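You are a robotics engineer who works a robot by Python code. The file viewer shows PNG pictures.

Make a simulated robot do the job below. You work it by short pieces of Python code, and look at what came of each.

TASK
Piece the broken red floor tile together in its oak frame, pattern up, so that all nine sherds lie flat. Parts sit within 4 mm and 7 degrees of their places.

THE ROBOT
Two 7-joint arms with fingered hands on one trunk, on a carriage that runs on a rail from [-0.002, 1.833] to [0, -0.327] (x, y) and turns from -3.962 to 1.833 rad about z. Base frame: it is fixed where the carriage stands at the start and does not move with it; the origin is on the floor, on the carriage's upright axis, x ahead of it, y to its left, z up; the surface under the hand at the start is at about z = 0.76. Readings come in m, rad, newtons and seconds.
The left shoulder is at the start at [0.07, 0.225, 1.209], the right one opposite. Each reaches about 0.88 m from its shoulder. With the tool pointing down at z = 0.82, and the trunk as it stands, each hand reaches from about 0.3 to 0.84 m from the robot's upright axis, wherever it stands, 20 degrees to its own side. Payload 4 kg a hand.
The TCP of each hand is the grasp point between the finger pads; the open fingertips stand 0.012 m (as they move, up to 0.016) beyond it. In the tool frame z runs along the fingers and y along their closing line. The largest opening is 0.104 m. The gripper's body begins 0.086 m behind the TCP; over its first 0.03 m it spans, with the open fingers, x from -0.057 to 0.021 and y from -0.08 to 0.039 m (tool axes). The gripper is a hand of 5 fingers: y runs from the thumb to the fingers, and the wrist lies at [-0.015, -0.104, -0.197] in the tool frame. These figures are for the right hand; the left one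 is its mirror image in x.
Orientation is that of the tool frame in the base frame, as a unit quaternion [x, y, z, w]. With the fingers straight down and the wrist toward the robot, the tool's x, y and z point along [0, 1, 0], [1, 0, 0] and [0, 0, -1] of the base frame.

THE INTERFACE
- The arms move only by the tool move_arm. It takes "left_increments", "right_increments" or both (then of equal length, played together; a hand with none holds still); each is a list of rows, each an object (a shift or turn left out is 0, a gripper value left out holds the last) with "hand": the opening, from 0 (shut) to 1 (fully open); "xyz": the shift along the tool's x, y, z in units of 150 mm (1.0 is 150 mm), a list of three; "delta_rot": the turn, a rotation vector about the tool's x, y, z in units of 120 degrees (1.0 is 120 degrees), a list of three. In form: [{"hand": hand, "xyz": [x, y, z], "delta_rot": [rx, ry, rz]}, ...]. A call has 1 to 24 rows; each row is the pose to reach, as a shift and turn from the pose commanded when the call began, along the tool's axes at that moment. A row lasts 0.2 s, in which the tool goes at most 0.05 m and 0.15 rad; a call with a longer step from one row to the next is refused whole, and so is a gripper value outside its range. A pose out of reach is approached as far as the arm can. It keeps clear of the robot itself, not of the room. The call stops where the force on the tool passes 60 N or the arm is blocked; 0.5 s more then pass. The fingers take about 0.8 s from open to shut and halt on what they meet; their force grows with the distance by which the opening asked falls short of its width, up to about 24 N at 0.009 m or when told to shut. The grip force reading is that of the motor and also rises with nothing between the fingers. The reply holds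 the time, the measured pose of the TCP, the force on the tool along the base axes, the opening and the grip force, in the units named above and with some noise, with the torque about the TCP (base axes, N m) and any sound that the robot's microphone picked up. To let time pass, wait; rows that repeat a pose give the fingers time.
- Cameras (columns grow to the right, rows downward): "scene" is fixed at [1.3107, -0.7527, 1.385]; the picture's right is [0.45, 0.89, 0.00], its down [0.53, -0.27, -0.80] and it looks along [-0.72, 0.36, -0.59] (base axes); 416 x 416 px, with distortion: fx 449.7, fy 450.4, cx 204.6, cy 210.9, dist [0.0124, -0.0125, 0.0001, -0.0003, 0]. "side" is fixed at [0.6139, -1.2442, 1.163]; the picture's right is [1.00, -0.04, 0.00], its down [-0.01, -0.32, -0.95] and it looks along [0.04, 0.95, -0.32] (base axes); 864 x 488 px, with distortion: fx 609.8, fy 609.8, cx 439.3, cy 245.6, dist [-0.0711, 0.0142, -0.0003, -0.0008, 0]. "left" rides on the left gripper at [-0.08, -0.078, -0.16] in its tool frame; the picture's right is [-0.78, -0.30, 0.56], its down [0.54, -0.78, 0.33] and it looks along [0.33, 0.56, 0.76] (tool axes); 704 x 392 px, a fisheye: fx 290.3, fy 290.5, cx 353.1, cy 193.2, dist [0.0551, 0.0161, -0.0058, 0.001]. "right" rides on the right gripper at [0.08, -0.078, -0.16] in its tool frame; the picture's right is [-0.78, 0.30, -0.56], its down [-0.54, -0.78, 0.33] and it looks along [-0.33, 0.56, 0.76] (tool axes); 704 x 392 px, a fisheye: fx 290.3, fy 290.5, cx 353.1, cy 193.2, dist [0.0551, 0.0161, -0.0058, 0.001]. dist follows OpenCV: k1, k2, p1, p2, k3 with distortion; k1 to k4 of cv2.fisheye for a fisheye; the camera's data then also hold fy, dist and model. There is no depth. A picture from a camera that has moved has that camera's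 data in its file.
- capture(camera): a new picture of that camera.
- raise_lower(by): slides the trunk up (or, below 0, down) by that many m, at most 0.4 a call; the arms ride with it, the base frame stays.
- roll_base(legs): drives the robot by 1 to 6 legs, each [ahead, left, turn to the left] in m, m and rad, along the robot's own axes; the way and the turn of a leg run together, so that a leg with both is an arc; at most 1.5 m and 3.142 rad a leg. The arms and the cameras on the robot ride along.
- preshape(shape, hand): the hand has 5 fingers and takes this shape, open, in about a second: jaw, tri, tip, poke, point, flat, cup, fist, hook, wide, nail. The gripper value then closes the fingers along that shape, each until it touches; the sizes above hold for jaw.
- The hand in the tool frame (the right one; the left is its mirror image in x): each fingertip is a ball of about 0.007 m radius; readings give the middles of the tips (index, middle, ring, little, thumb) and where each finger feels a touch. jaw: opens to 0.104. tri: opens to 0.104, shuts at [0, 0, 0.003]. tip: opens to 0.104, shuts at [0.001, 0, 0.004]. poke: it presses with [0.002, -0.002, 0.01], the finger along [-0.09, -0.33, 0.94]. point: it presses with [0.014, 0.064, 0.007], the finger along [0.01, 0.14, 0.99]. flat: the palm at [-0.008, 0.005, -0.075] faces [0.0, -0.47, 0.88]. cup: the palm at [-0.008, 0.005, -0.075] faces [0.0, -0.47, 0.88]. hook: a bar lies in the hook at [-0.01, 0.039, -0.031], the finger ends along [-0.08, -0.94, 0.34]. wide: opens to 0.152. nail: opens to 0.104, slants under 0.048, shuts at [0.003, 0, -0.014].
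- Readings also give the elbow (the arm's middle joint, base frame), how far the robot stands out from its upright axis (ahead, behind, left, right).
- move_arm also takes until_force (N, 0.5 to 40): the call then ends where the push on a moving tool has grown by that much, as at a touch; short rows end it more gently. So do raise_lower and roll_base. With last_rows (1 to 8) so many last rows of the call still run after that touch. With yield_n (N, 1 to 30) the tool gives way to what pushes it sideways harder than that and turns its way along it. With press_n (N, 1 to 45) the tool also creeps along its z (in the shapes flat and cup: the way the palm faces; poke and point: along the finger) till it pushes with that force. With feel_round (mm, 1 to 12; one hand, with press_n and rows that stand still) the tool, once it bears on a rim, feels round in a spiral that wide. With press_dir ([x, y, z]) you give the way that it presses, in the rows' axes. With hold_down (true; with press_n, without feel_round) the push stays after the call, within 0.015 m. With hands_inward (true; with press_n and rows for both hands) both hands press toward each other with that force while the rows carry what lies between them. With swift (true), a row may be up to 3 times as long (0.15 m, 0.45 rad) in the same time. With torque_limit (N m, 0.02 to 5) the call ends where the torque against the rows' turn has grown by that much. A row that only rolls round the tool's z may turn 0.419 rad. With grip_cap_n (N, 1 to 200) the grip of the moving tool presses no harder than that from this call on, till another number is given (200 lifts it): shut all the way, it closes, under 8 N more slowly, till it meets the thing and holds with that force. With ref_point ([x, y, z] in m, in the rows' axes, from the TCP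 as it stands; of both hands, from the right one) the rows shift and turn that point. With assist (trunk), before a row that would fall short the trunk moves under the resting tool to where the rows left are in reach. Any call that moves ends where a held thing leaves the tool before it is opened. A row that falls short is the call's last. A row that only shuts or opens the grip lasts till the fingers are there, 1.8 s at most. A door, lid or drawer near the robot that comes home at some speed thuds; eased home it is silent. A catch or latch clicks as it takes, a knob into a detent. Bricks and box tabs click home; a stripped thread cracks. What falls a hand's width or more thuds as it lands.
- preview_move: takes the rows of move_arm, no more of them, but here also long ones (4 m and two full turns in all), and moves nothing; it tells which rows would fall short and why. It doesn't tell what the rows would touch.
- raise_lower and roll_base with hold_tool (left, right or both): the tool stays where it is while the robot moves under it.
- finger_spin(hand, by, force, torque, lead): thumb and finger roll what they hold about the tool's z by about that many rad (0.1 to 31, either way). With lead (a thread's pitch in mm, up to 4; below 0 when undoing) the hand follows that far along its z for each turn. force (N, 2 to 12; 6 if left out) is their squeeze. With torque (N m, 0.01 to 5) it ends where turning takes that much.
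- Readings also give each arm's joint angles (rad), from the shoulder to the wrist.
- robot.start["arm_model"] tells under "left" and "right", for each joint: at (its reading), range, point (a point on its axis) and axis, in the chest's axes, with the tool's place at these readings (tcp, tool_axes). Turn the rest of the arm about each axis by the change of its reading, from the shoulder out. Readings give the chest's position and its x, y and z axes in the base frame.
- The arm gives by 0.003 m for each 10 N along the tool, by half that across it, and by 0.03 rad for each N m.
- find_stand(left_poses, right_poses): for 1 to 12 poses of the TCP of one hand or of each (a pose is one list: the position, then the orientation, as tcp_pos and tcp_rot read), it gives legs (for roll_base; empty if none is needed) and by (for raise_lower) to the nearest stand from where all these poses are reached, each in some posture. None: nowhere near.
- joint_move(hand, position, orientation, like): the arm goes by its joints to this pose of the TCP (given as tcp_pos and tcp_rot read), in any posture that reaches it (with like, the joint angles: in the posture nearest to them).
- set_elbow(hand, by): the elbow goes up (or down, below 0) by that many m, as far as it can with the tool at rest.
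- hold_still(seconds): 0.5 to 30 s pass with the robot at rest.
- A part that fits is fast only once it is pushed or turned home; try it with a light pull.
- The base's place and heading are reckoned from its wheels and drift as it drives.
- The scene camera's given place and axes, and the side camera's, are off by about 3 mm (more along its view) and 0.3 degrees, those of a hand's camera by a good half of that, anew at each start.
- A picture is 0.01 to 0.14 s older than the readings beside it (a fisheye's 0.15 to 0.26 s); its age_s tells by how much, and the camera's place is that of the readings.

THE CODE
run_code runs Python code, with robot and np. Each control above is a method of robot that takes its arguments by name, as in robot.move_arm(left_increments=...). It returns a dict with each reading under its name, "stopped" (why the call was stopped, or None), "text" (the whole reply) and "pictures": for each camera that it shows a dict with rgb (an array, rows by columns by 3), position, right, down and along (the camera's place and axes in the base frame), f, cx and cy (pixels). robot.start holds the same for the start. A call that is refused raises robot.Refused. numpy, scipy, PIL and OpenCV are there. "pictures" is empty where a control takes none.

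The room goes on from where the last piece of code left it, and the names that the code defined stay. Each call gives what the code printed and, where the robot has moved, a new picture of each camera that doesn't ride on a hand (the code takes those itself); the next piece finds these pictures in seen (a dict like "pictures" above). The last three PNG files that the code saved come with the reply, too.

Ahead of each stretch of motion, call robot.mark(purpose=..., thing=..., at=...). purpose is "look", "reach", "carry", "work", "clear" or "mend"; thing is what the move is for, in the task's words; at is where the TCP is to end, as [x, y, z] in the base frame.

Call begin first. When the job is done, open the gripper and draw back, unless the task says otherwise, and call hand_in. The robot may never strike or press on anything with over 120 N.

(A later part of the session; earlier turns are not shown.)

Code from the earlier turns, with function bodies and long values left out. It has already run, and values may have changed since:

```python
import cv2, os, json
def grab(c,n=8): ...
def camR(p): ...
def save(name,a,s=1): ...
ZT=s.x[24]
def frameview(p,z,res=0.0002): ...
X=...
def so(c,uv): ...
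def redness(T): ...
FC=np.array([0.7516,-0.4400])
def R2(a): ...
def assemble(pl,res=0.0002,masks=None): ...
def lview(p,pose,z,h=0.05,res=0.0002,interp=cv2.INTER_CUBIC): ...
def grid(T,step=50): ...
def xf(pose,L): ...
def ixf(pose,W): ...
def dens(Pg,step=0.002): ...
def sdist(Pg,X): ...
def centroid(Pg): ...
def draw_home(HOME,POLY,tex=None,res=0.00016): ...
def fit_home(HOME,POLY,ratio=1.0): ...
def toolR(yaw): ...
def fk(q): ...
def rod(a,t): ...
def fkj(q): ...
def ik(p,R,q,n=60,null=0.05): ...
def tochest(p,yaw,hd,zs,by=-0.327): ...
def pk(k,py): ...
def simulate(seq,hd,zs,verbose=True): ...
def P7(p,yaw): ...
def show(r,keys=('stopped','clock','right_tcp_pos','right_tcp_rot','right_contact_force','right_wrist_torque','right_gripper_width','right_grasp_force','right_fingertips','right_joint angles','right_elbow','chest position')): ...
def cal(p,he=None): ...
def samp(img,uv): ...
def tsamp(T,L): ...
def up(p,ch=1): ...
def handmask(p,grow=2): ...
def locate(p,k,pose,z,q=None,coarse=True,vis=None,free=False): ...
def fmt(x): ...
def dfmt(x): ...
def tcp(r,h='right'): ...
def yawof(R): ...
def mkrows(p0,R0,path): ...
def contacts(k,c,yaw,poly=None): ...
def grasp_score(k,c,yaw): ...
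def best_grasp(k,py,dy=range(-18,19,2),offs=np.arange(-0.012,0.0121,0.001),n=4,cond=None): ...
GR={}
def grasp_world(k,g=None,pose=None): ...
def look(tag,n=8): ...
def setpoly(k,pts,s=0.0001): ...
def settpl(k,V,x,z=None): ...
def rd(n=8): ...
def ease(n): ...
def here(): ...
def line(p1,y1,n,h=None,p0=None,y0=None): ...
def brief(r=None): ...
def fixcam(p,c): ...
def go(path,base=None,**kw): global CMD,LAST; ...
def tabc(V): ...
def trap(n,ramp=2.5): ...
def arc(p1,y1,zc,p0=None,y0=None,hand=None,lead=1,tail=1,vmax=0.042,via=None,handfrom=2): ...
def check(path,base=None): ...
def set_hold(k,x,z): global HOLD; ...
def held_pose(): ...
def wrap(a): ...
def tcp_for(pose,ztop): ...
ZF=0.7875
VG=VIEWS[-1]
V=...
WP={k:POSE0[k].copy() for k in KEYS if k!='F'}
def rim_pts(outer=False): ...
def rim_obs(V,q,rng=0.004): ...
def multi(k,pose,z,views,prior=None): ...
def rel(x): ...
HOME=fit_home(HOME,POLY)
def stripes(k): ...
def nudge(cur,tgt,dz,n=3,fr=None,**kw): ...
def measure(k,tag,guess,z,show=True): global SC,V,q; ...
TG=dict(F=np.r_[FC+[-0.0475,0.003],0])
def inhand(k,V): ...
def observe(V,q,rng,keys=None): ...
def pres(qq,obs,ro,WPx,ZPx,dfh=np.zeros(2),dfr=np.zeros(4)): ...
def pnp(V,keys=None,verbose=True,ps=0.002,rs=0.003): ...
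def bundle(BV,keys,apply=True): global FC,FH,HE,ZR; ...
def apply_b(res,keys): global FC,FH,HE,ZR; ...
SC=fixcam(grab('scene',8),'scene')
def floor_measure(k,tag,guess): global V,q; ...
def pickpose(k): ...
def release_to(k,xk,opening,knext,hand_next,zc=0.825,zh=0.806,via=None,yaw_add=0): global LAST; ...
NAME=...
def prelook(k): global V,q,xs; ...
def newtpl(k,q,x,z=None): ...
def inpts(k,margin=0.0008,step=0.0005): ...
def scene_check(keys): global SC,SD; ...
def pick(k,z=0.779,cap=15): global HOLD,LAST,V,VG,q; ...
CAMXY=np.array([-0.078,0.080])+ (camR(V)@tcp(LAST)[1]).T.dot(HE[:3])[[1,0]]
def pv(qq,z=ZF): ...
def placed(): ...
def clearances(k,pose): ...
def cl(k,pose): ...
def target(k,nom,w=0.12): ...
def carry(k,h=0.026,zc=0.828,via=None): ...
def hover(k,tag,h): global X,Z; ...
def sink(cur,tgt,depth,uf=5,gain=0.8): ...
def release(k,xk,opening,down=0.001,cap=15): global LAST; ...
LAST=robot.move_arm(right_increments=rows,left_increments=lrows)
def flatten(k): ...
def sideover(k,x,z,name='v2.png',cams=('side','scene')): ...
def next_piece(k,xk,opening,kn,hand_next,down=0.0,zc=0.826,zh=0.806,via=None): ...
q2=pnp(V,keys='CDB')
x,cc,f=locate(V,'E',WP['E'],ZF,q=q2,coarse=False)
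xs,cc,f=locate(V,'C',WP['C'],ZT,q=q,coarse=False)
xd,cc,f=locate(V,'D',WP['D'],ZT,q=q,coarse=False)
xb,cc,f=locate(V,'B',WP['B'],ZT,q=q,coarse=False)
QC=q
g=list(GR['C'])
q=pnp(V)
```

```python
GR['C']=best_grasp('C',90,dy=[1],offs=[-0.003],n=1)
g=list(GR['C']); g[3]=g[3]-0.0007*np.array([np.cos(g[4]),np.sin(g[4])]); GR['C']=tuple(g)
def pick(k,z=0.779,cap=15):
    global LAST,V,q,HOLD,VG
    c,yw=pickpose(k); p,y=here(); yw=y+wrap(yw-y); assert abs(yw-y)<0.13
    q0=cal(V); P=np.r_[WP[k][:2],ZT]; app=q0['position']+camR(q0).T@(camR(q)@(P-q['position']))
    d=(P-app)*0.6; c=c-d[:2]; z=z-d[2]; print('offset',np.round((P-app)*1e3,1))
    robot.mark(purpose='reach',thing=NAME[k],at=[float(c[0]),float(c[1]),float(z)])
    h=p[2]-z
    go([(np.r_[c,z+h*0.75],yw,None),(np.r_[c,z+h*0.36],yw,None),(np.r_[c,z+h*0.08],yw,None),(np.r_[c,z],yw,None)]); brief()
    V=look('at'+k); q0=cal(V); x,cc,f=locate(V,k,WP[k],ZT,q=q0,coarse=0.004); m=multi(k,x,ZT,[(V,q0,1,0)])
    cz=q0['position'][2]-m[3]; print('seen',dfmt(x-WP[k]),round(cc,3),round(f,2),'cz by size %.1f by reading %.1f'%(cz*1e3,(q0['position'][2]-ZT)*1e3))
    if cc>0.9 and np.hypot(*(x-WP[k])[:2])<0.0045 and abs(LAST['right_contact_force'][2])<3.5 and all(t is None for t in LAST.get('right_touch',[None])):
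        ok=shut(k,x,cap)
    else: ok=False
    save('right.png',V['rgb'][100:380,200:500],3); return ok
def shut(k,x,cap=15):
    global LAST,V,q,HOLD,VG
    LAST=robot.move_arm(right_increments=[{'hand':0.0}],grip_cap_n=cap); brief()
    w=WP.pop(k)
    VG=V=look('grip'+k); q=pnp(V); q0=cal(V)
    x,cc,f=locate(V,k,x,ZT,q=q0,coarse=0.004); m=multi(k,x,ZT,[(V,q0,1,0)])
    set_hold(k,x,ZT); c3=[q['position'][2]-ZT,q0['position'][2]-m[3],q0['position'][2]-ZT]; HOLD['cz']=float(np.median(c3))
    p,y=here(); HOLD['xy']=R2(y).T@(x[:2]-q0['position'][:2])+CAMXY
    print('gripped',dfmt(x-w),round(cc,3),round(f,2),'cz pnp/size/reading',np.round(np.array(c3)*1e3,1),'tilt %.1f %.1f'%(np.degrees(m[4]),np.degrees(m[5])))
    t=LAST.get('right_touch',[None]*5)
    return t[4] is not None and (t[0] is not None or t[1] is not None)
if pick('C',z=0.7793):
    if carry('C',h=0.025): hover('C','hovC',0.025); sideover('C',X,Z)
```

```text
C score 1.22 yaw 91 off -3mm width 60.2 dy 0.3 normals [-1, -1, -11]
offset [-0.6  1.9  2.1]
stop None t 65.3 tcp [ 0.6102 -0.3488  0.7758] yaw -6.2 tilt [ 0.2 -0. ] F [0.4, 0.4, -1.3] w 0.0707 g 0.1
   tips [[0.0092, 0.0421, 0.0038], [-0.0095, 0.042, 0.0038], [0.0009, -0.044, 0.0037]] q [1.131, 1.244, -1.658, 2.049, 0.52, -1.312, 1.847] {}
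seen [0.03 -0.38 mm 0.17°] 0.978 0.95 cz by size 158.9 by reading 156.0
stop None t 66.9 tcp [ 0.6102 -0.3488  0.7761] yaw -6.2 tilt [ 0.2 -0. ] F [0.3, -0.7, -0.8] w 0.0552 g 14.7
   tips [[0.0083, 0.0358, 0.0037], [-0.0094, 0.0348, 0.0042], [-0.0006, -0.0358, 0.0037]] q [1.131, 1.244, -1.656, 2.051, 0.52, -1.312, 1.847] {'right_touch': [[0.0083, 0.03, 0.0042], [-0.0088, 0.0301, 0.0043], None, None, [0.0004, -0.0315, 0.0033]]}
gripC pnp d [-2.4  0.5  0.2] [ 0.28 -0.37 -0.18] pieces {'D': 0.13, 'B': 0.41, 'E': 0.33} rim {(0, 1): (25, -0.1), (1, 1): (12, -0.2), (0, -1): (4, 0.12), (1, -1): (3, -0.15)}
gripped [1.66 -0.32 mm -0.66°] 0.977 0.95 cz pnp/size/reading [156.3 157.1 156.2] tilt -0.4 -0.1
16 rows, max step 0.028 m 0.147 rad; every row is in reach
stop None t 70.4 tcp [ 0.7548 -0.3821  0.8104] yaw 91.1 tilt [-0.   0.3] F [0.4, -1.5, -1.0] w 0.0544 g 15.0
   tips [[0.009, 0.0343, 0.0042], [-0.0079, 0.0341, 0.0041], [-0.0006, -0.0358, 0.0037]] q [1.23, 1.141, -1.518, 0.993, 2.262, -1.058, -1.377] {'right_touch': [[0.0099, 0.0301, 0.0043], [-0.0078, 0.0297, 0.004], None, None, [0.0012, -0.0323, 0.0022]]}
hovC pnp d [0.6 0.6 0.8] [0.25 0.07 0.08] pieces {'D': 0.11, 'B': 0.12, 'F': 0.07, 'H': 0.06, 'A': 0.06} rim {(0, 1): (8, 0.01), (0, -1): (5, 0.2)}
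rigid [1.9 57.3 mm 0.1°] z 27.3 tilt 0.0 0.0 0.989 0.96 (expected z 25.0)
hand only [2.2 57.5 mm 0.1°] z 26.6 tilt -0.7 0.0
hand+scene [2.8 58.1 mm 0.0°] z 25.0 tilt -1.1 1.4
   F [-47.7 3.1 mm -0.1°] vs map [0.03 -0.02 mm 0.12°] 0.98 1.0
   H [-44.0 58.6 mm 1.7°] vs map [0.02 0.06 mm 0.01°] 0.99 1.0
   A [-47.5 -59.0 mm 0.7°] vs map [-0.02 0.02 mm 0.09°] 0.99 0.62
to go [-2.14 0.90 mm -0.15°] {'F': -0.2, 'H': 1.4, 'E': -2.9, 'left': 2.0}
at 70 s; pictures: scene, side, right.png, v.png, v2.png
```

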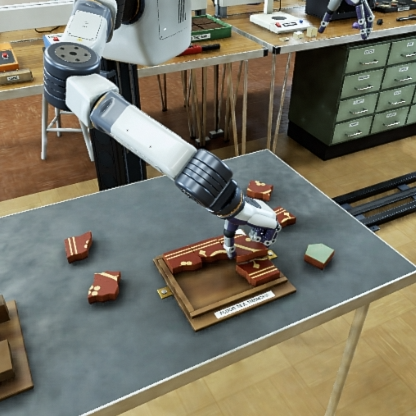

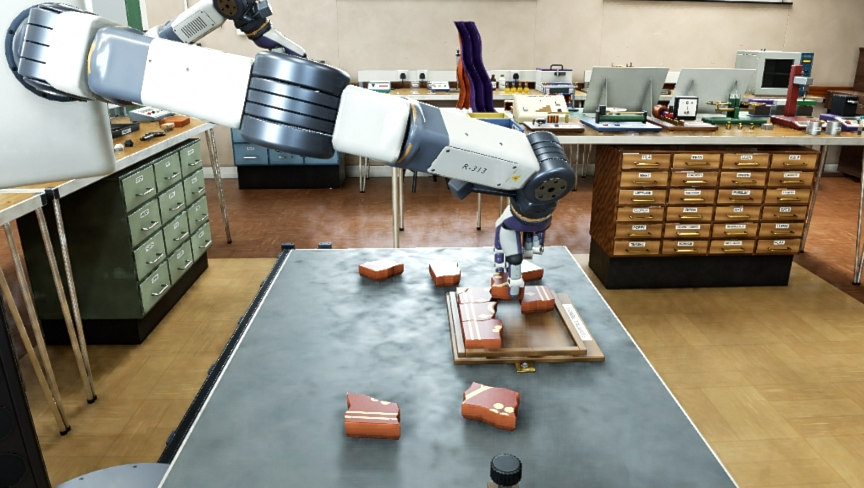

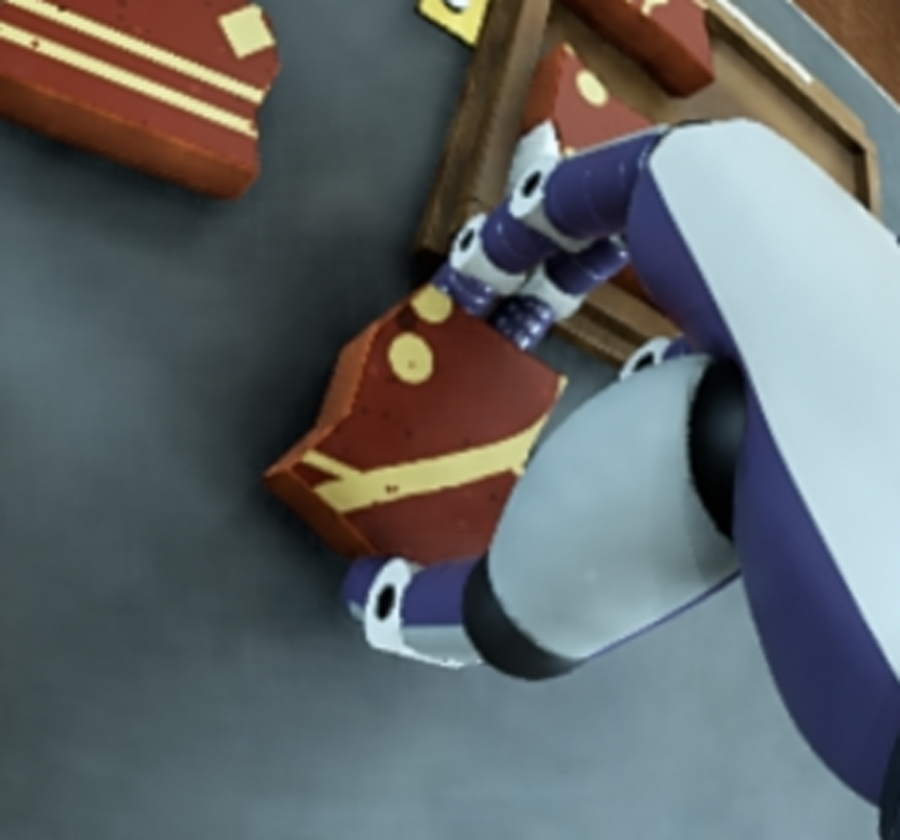

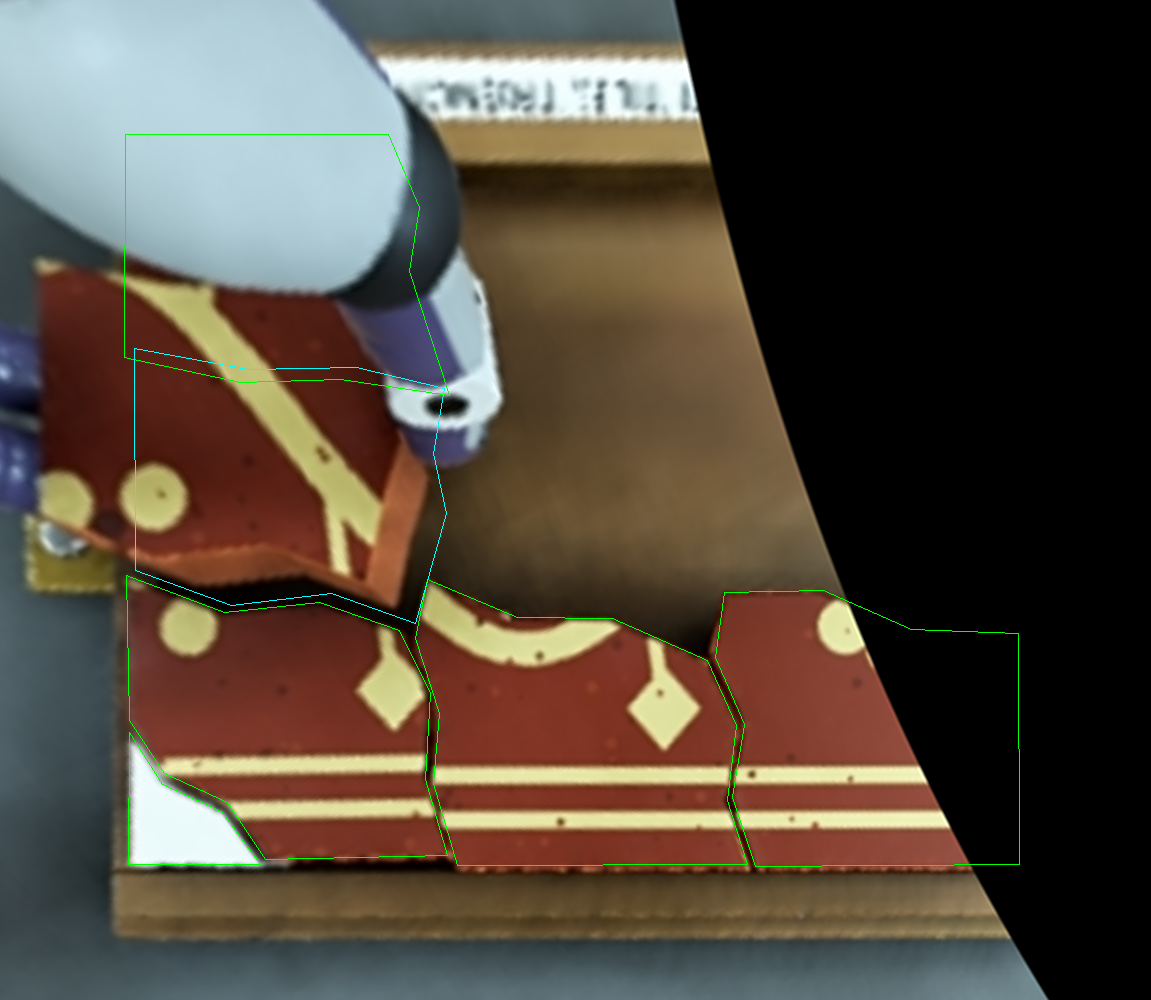

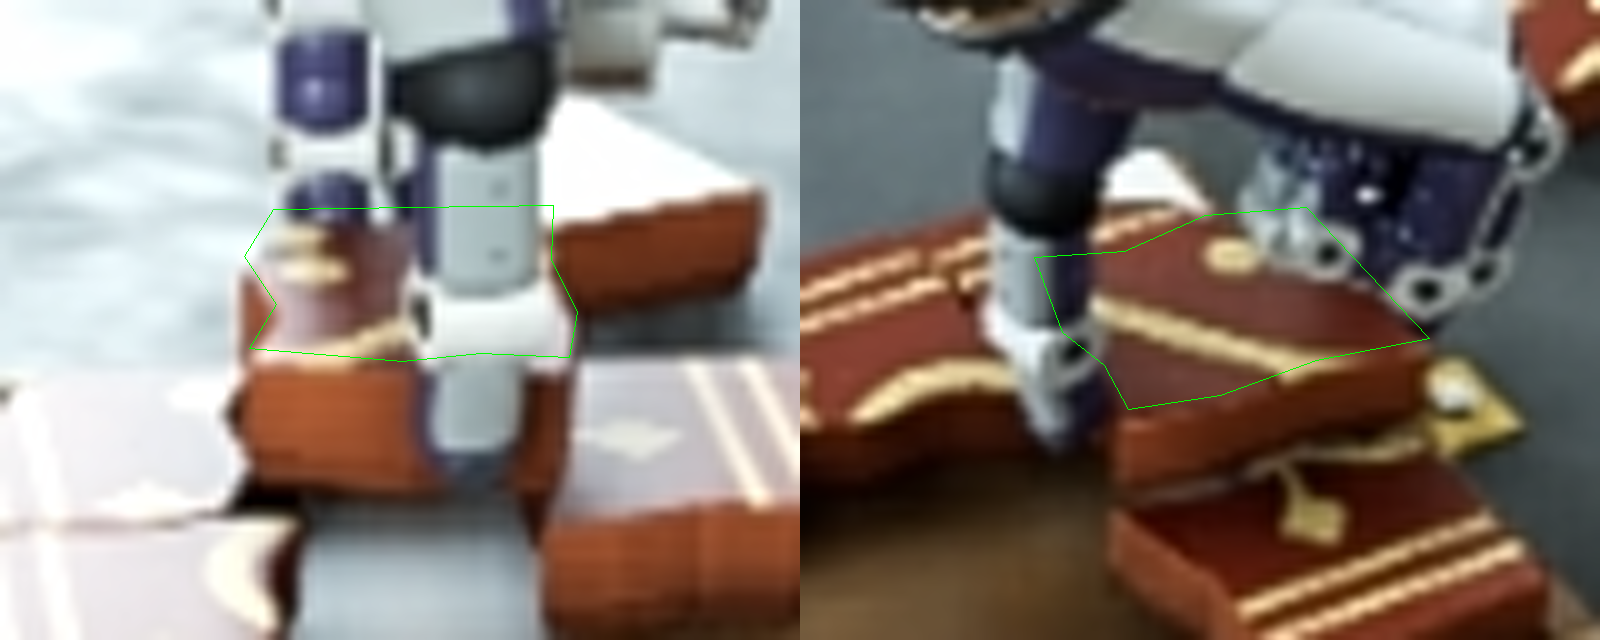

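```python
HOLD['cz']=0.1580
TG['C']=np.r_[FC+[-0.0002,0.0585],0.0]
nudge(np.r_[FC+[0.0026,0.0580],0.0],TG['C'],-0.0045); brief(); hover('C','lowC',0.021); sideover('C',X,Z)
```

```text
stop None t 71.3 tcp [ 0.752  -0.3812  0.8056] yaw 91.0 tilt [-0.1  0.2] F [-0.4, -0.2, -0.9] w 0.0544 g 14.7
   tips [[0.009, 0.0343, 0.0042], [-0.0079, 0.0341, 0.0041], [-0.0006, -0.0358, 0.0037]] q [1.22, 1.147, -1.518, 1.012, 2.26, -1.042, -1.372] {'right_touch': [[0.0091, 0.0296, 0.0039], [-0.0079, 0.0302, 0.0039], None, None, [0.0008, -0.0322, 0.0034]]}
lowC pnp d [-0.4 -0.2  0.1] [0.07 0.01 0.05] pieces {'D': 0.04, 'B': 0.11, 'F': 0.09, 'H': 0.09, 'A': 0.05} rim {(0, 1): (9, 0.01), (0, -1): (5, 0.32)}
rigid [-0.5 58.4 mm -0.0°] z 20.3 tilt 0.0 0.0 0.988 0.96 (expected z 21.0)
hand only [-1.0 58.0 mm -0.0°] z 21.1 tilt -0.7 -0.2
hand+scene [-0.8 58.1 mm -0.0°] z 20.9 tilt -0.0 -0.1
   F [-47.6 3.1 mm -0.1°] vs map [0.05 -0.03 mm 0.13°] 0.97 1.0
   H [-44.0 58.6 mm 1.7°] vs map [0.03 0.09 mm 0.01°] 0.98 1.0
   A [-47.5 -59.0 mm 0.7°] vs map [0.01 0.01 mm 0.10°] 0.99 0.55
to go [0.34 0.12 mm 0.03°] {'F': 0.3, 'H': -1.0, 'E': -0.3, 'left': 0.9}
at 71 s; pictures: scene, side, v.png, v2.png
```

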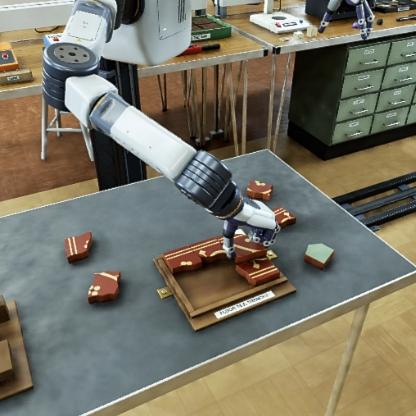

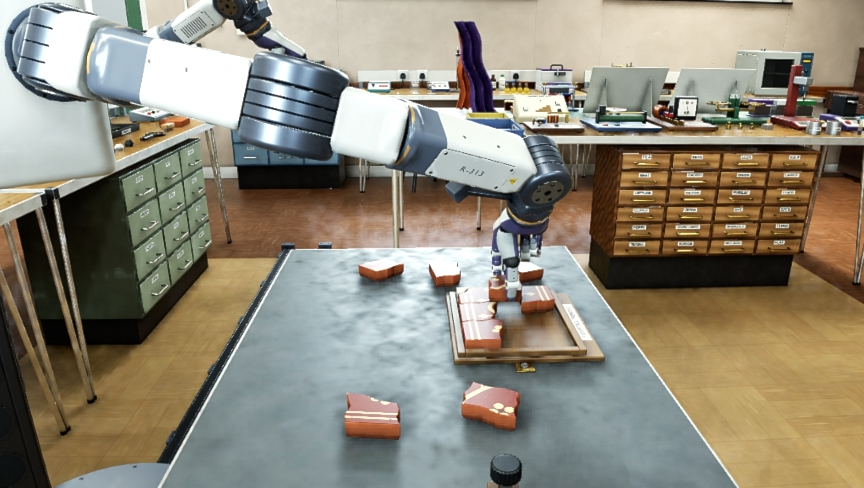

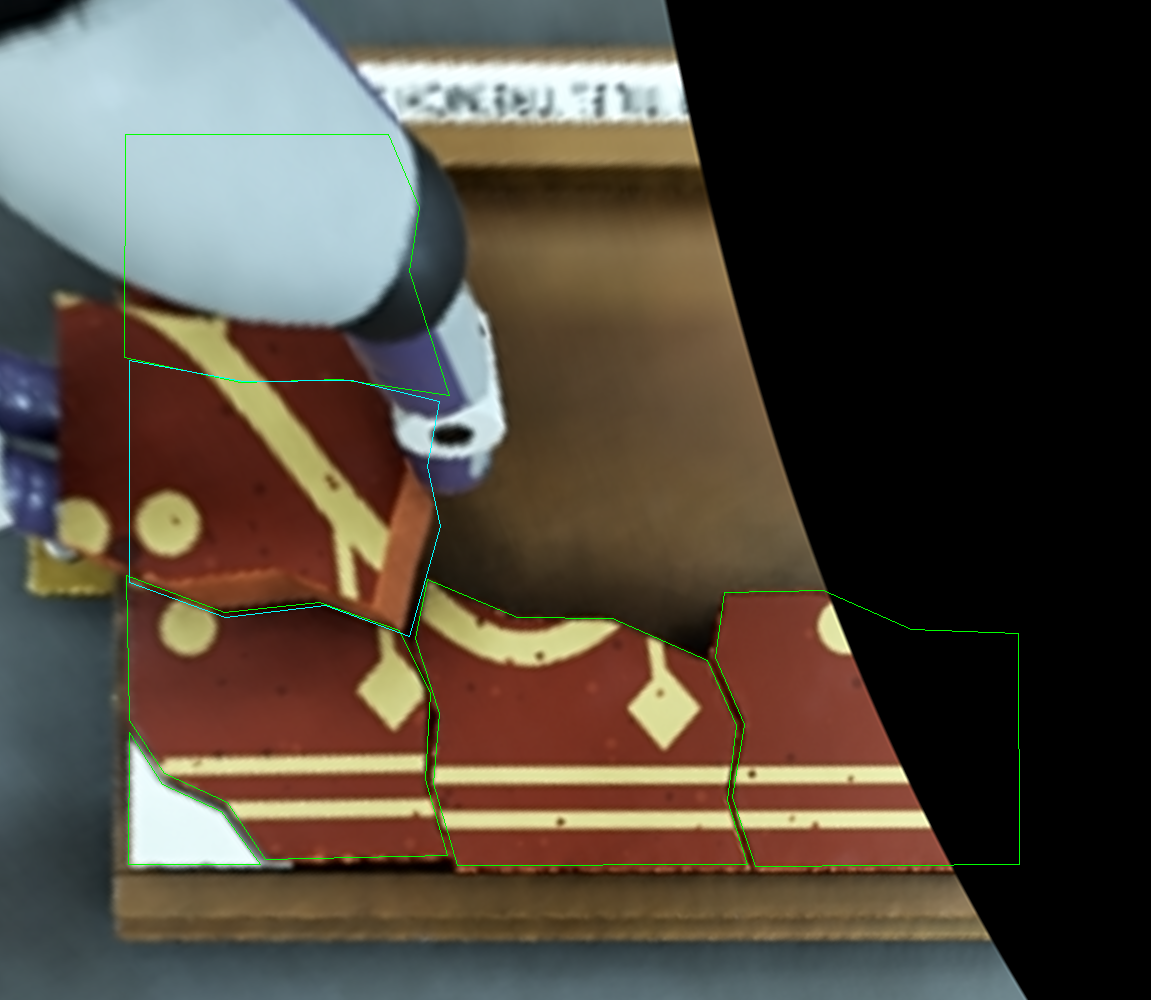

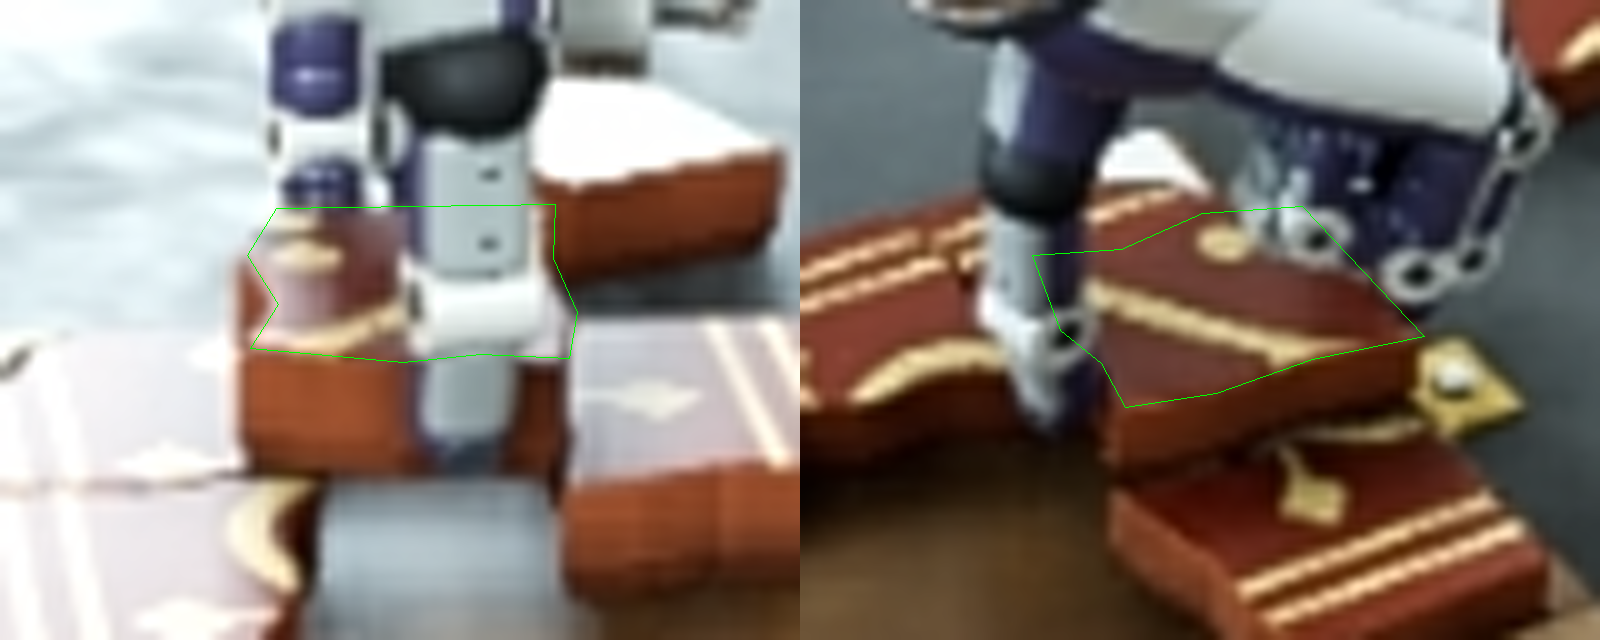

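```python
p,y=here()
robot.mark(purpose='work',thing=NAME['C'],at=[float(p[0]+0.003),float(p[1]),float(p[2]-0.006)])
go([(p+[0.0004,0.0002,-0.002],y,None),(p+[0.0006,0.0002,-0.004],y,None),(p+[0.0018,0.0002,-0.005],y,None),(p+[0.003,0.0002,-0.006],y,None)],until_force=6); brief()
hover('C','inC',0.0145); sideover('C',X,Z); scene_check('E')
```

```text
stop None t 72.5 tcp [ 0.7544 -0.3808  0.7993] yaw 91.0 tilt [-0.   0.2] F [-2.0, -0.4, 0.1] w 0.0544 g 14.7
   tips [[0.009, 0.0343, 0.0042], [-0.0079, 0.0341, 0.0041], [0.001, -0.0358, 0.0036]] q [1.208, 1.129, -1.511, 0.979, 2.269, -1.044, -1.391] {'right_touch': [[0.0093, 0.0299, 0.0041], [-0.0084, 0.0297, 0.004], None, None, [0.0006, -0.0325, 0.0031]]}
inC pnp d [-0.4  0.9  0.1] [0.07 0.03 0.  ] pieces {'B': 0.14, 'F': 0.11, 'H': 0.14, 'A': 0.08} rim {(0, 1): (9, -0.01), (0, -1): (4, 0.2)}
rigid [1.0 58.4 mm -0.2°] z 13.8 tilt 0.0 0.0 0.988 0.96 (expected z 14.5)
hand only [0.6 58.0 mm -0.2°] z 14.6 tilt -0.8 -0.2
hand+scene [0.9 58.3 mm -0.2°] z 14.1 tilt -0.3 -0.1
   F [-47.6 3.1 mm -0.1°] vs map [0.09 -0.01 mm 0.12°] 0.97 1.0
   H [-44.1 58.5 mm 1.5°] vs map [-0.13 0.02 mm -0.20°] 0.98 1.0
   A [-47.5 -59.0 mm 0.7°] vs map [0.04 0.01 mm 0.11°] 0.99 0.53
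to go [-1.21 0.05 mm 0.23°] {'F': 0.8, 'H': 0.5, 'E': -1.9, 'left': 0.9}
scene E [49.6 59.2 mm -0.1°] vs map [2.09 -0.22 mm 0.28°] 0.87 1.0
at 73 s; pictures: scene, side, v.png, v2.png
```

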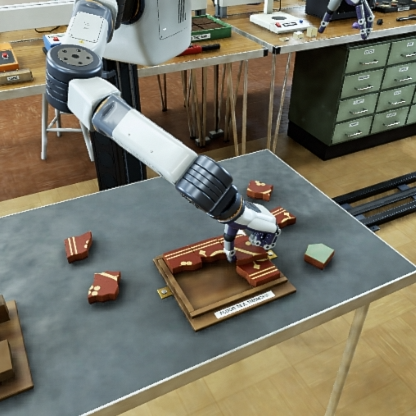

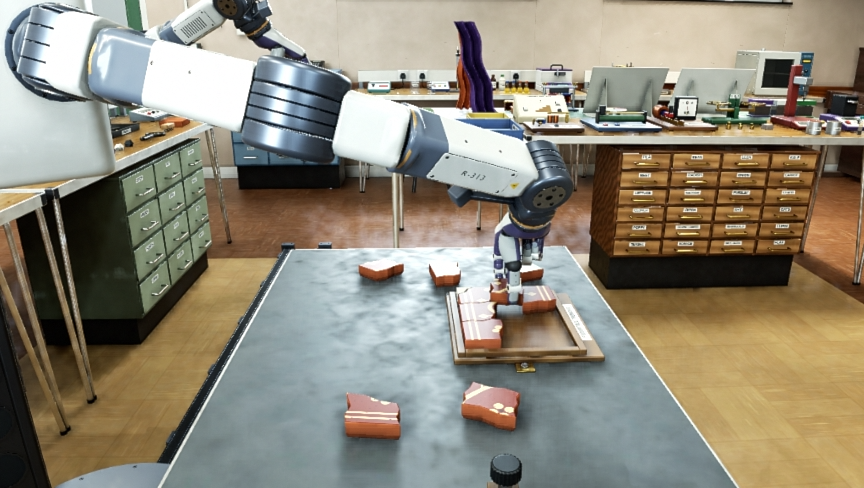

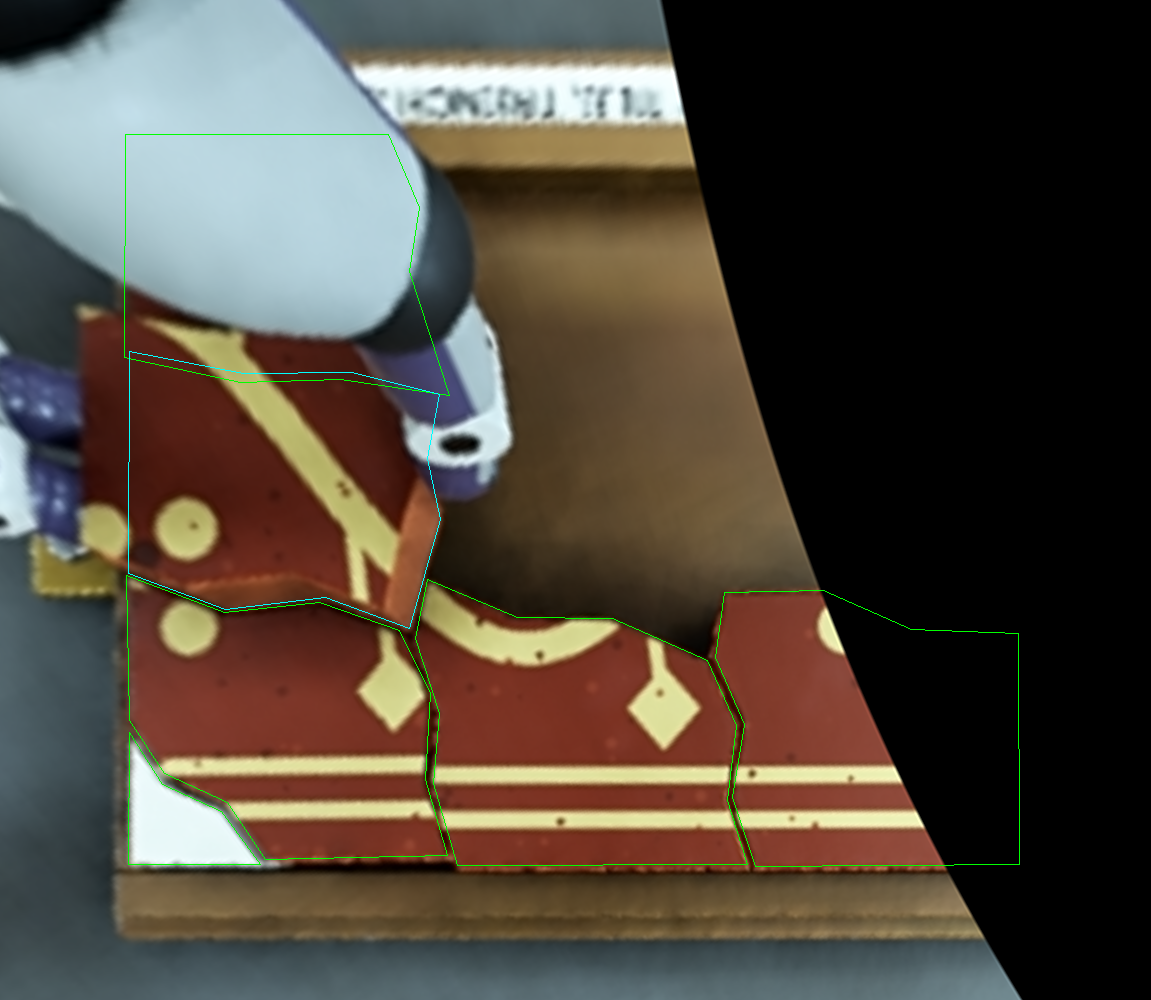

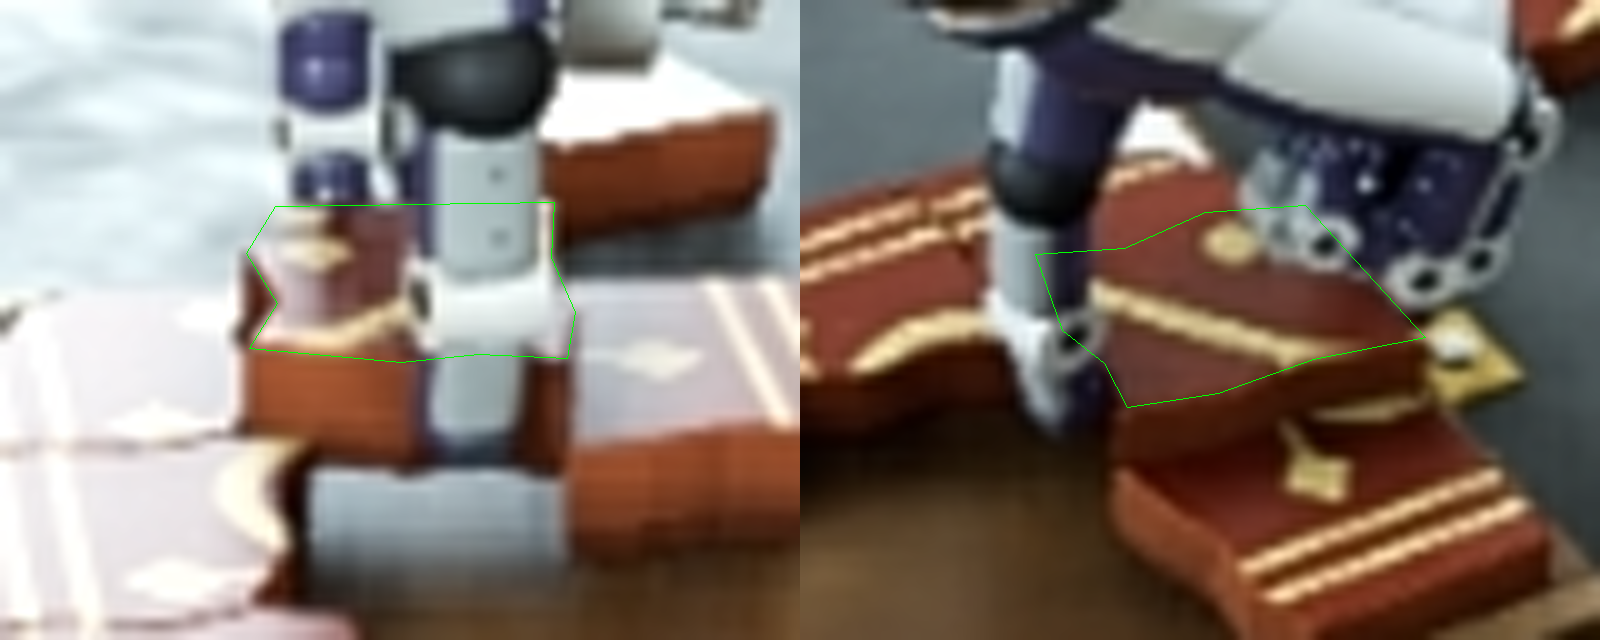

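```python
WP['E']=np.r_[FC+[0.0496,0.0589],np.radians(-0.1)]
robot.mark(purpose='carry',thing=NAME['C'],at=[float(p[0]+0.001),float(p[1]),0.786])
sink(np.r_[FC+[0.0010,0.0584],np.radians(-0.2)],np.r_[FC+[-0.0002,0.0585],0.0],0.0138,uf=6,gain=1.0)
hover('C','downC',0); x=floor_measure('C','downC',X); print(cl('C',x))
```

```text
stop None t 73.9 tcp [ 0.7534 -0.382   0.7882] yaw 91.5 tilt [-0.   0.3] F [0.0, -1.5, 3.9] w 0.0545 g 15.2
   tips [[0.0092, 0.0337, 0.0039], [-0.0089, 0.0335, 0.0038], [0.001, -0.0358, 0.0036]] q [1.178, 1.114, -1.501, 0.958, 2.281, -1.038, -1.421] {'right_touch': [[0.0103, 0.0309, 0.0049], [-0.0089, 0.0309, 0.0063], None, None, [0.0002, -0.0327, 0.0026]]}
   sank 11.1 [0.11, 0.01, 0.04]
downC pnp d [ 0.  -0.  -1.4] [ 0.05  0.06 -0.02] pieces {'B': 0.56, 'F': 0.34, 'H': 1.0} rim {(0, 1): (8, -0.0), (1, 1): (1, 0.29), (0, -1): (4, 0.11)}
rigid [0.2 59.1 mm 0.1°] z 1.2 tilt 0.0 0.0 0.983 0.97 (expected z 0.0)
hand only [-0.4 58.6 mm 0.1°] z 2.3 tilt -0.2 0.0
hand+scene [-0.5 58.4 mm 0.1°] z 2.8 tilt 0.7 -0.2
   F [-47.4 3.0 mm -0.2°] vs map [0.25 -0.06 mm 0.02°] 0.99 1.0
   H [-45.0 58.3 mm 1.6°] vs map [-0.96 -0.20 mm -0.09°] 0.99 1.0
   A [-47.4 -59.1 mm 0.6°] vs map [0.08 -0.12 mm 0.02°] 0.99 0.45
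to go [-0.37 -0.59 mm -0.07°] {'F': 1.1, 'H': -0.6, 'E': 1.2, 'left': 0.2}
downC pnp d [ 0.  -0.  -1.4] [ 0.05  0.06 -0.02] pieces {'B': 0.56, 'F': 0.34, 'H': 1.0} rim {(0, 1): (8, -0.0), (1, 1): (1, 0.29), (0, -1): (4, 0.11)}
C at floor height [0.8 59.6 mm 0.1°] 0.98 0.98 | free [-0.4 58.6 mm 0.1°] z 2.2 tilt -0.2 0.0
{'F': 1.8, 'H': -0.3, 'E': 0.6, 'left': -0.4}
at 74 s; pictures: scene, side, v.png
```

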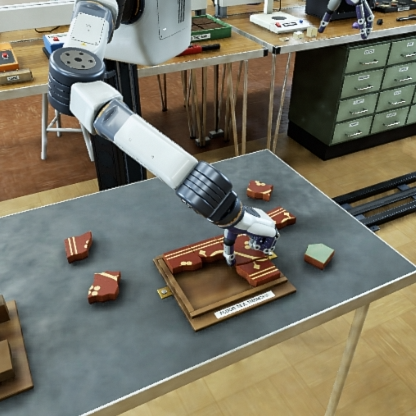

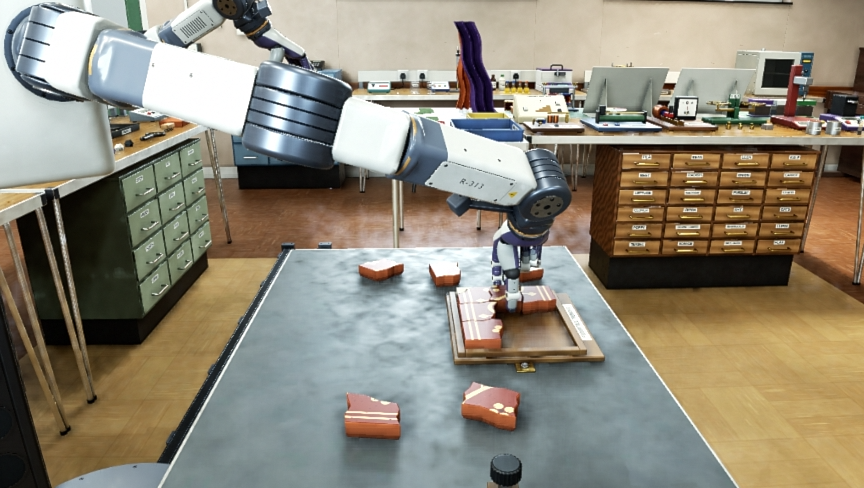

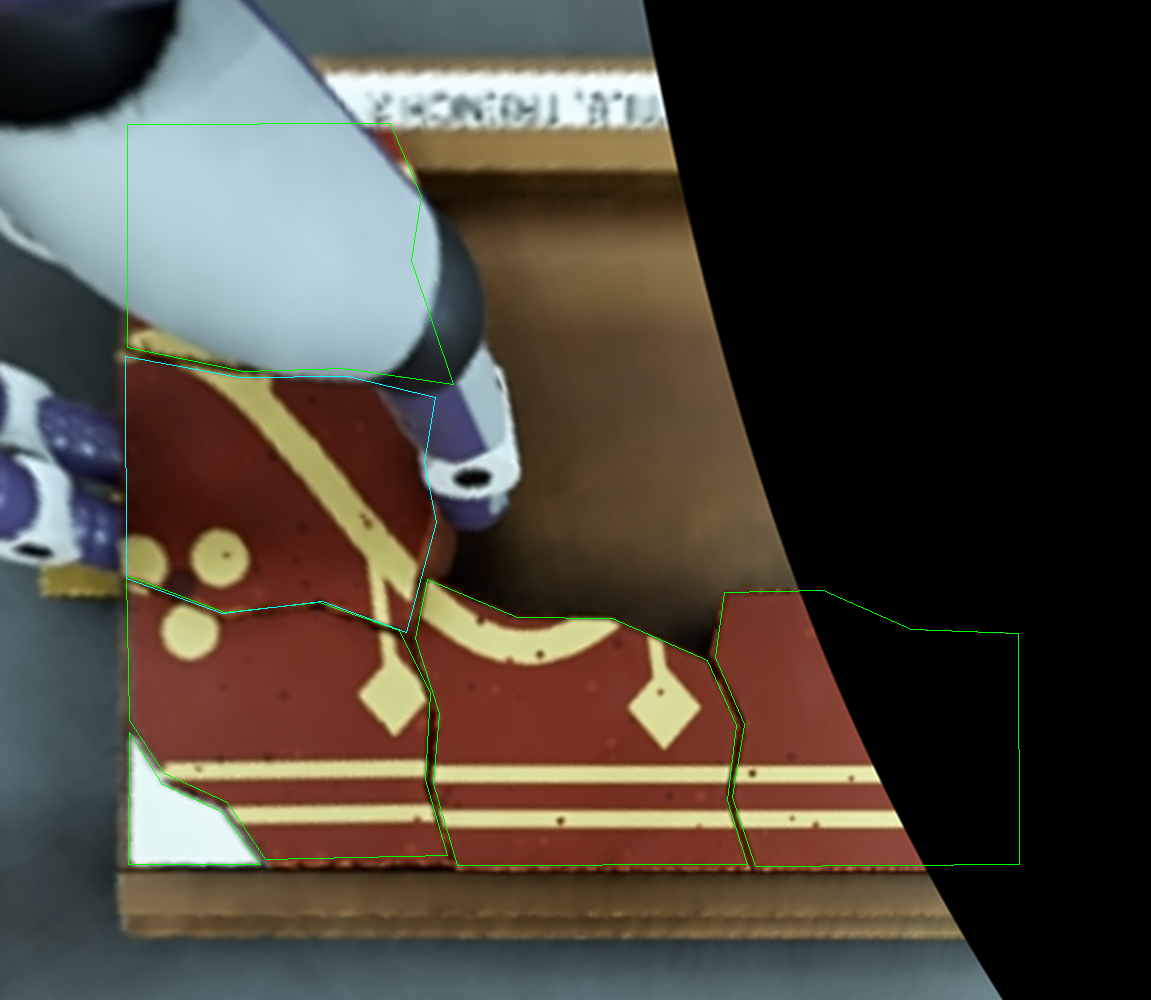

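```python
WP['H']=np.r_[FC+[-0.0451,0.0583],np.radians(1.6)]
release('C',np.r_[FC+[-0.0003,0.0586],0.0],0.665,down=0)
V=look('relC'); q=pnp(V,keys='FHAB'); SC=fixcam(grab('scene',8),'scene')
x,cc,f=locate(V,'C',WP['C'],ZF,q=q,coarse=0.002); print(rel(x),cc,rel(multi('C',x,ZF,[(V,q,1,0)])),rel(multi('C',x,ZF,[(V,q,1,0),(SC,SC,1,4)])))
save('v.png',frameview(q,ZF)); sideover('C',x,ZF)
```

```text
stop None t 75.6 tcp [ 0.7534 -0.3819  0.7882] yaw 91.5 tilt [-0.   0.3] F [-0.7, -0.2, -0.6] w 0.0719 g 0.1
   tips [[0.0093, 0.0419, 0.0043], [-0.0085, 0.042, 0.0042], [-0.0007, -0.0437, 0.0031]] q [1.178, 1.115, -1.501, 0.962, 2.279, -1.037, -1.419] {}
relC pnp d [-0.   0.  -1.4] [0.06 0.04 0.06] pieces {'F': 0.1, 'H': 0.15, 'B': 0.26} rim {(0, 1): (8, 0.04), (1, 1): (1, -1.02), (0, -1): (4, 0.25)}
[-0.1 58.3 mm -1.2°] 0.990534014489017 [0.1 58.5 mm -1.1°] z -0.6 tilt -0.9 0.0 [-0.1 58.3 mm -1.2°] z 0.1 tilt -0.1 -0.4
at 76 s; pictures: scene, side, v.png, v2.png
```

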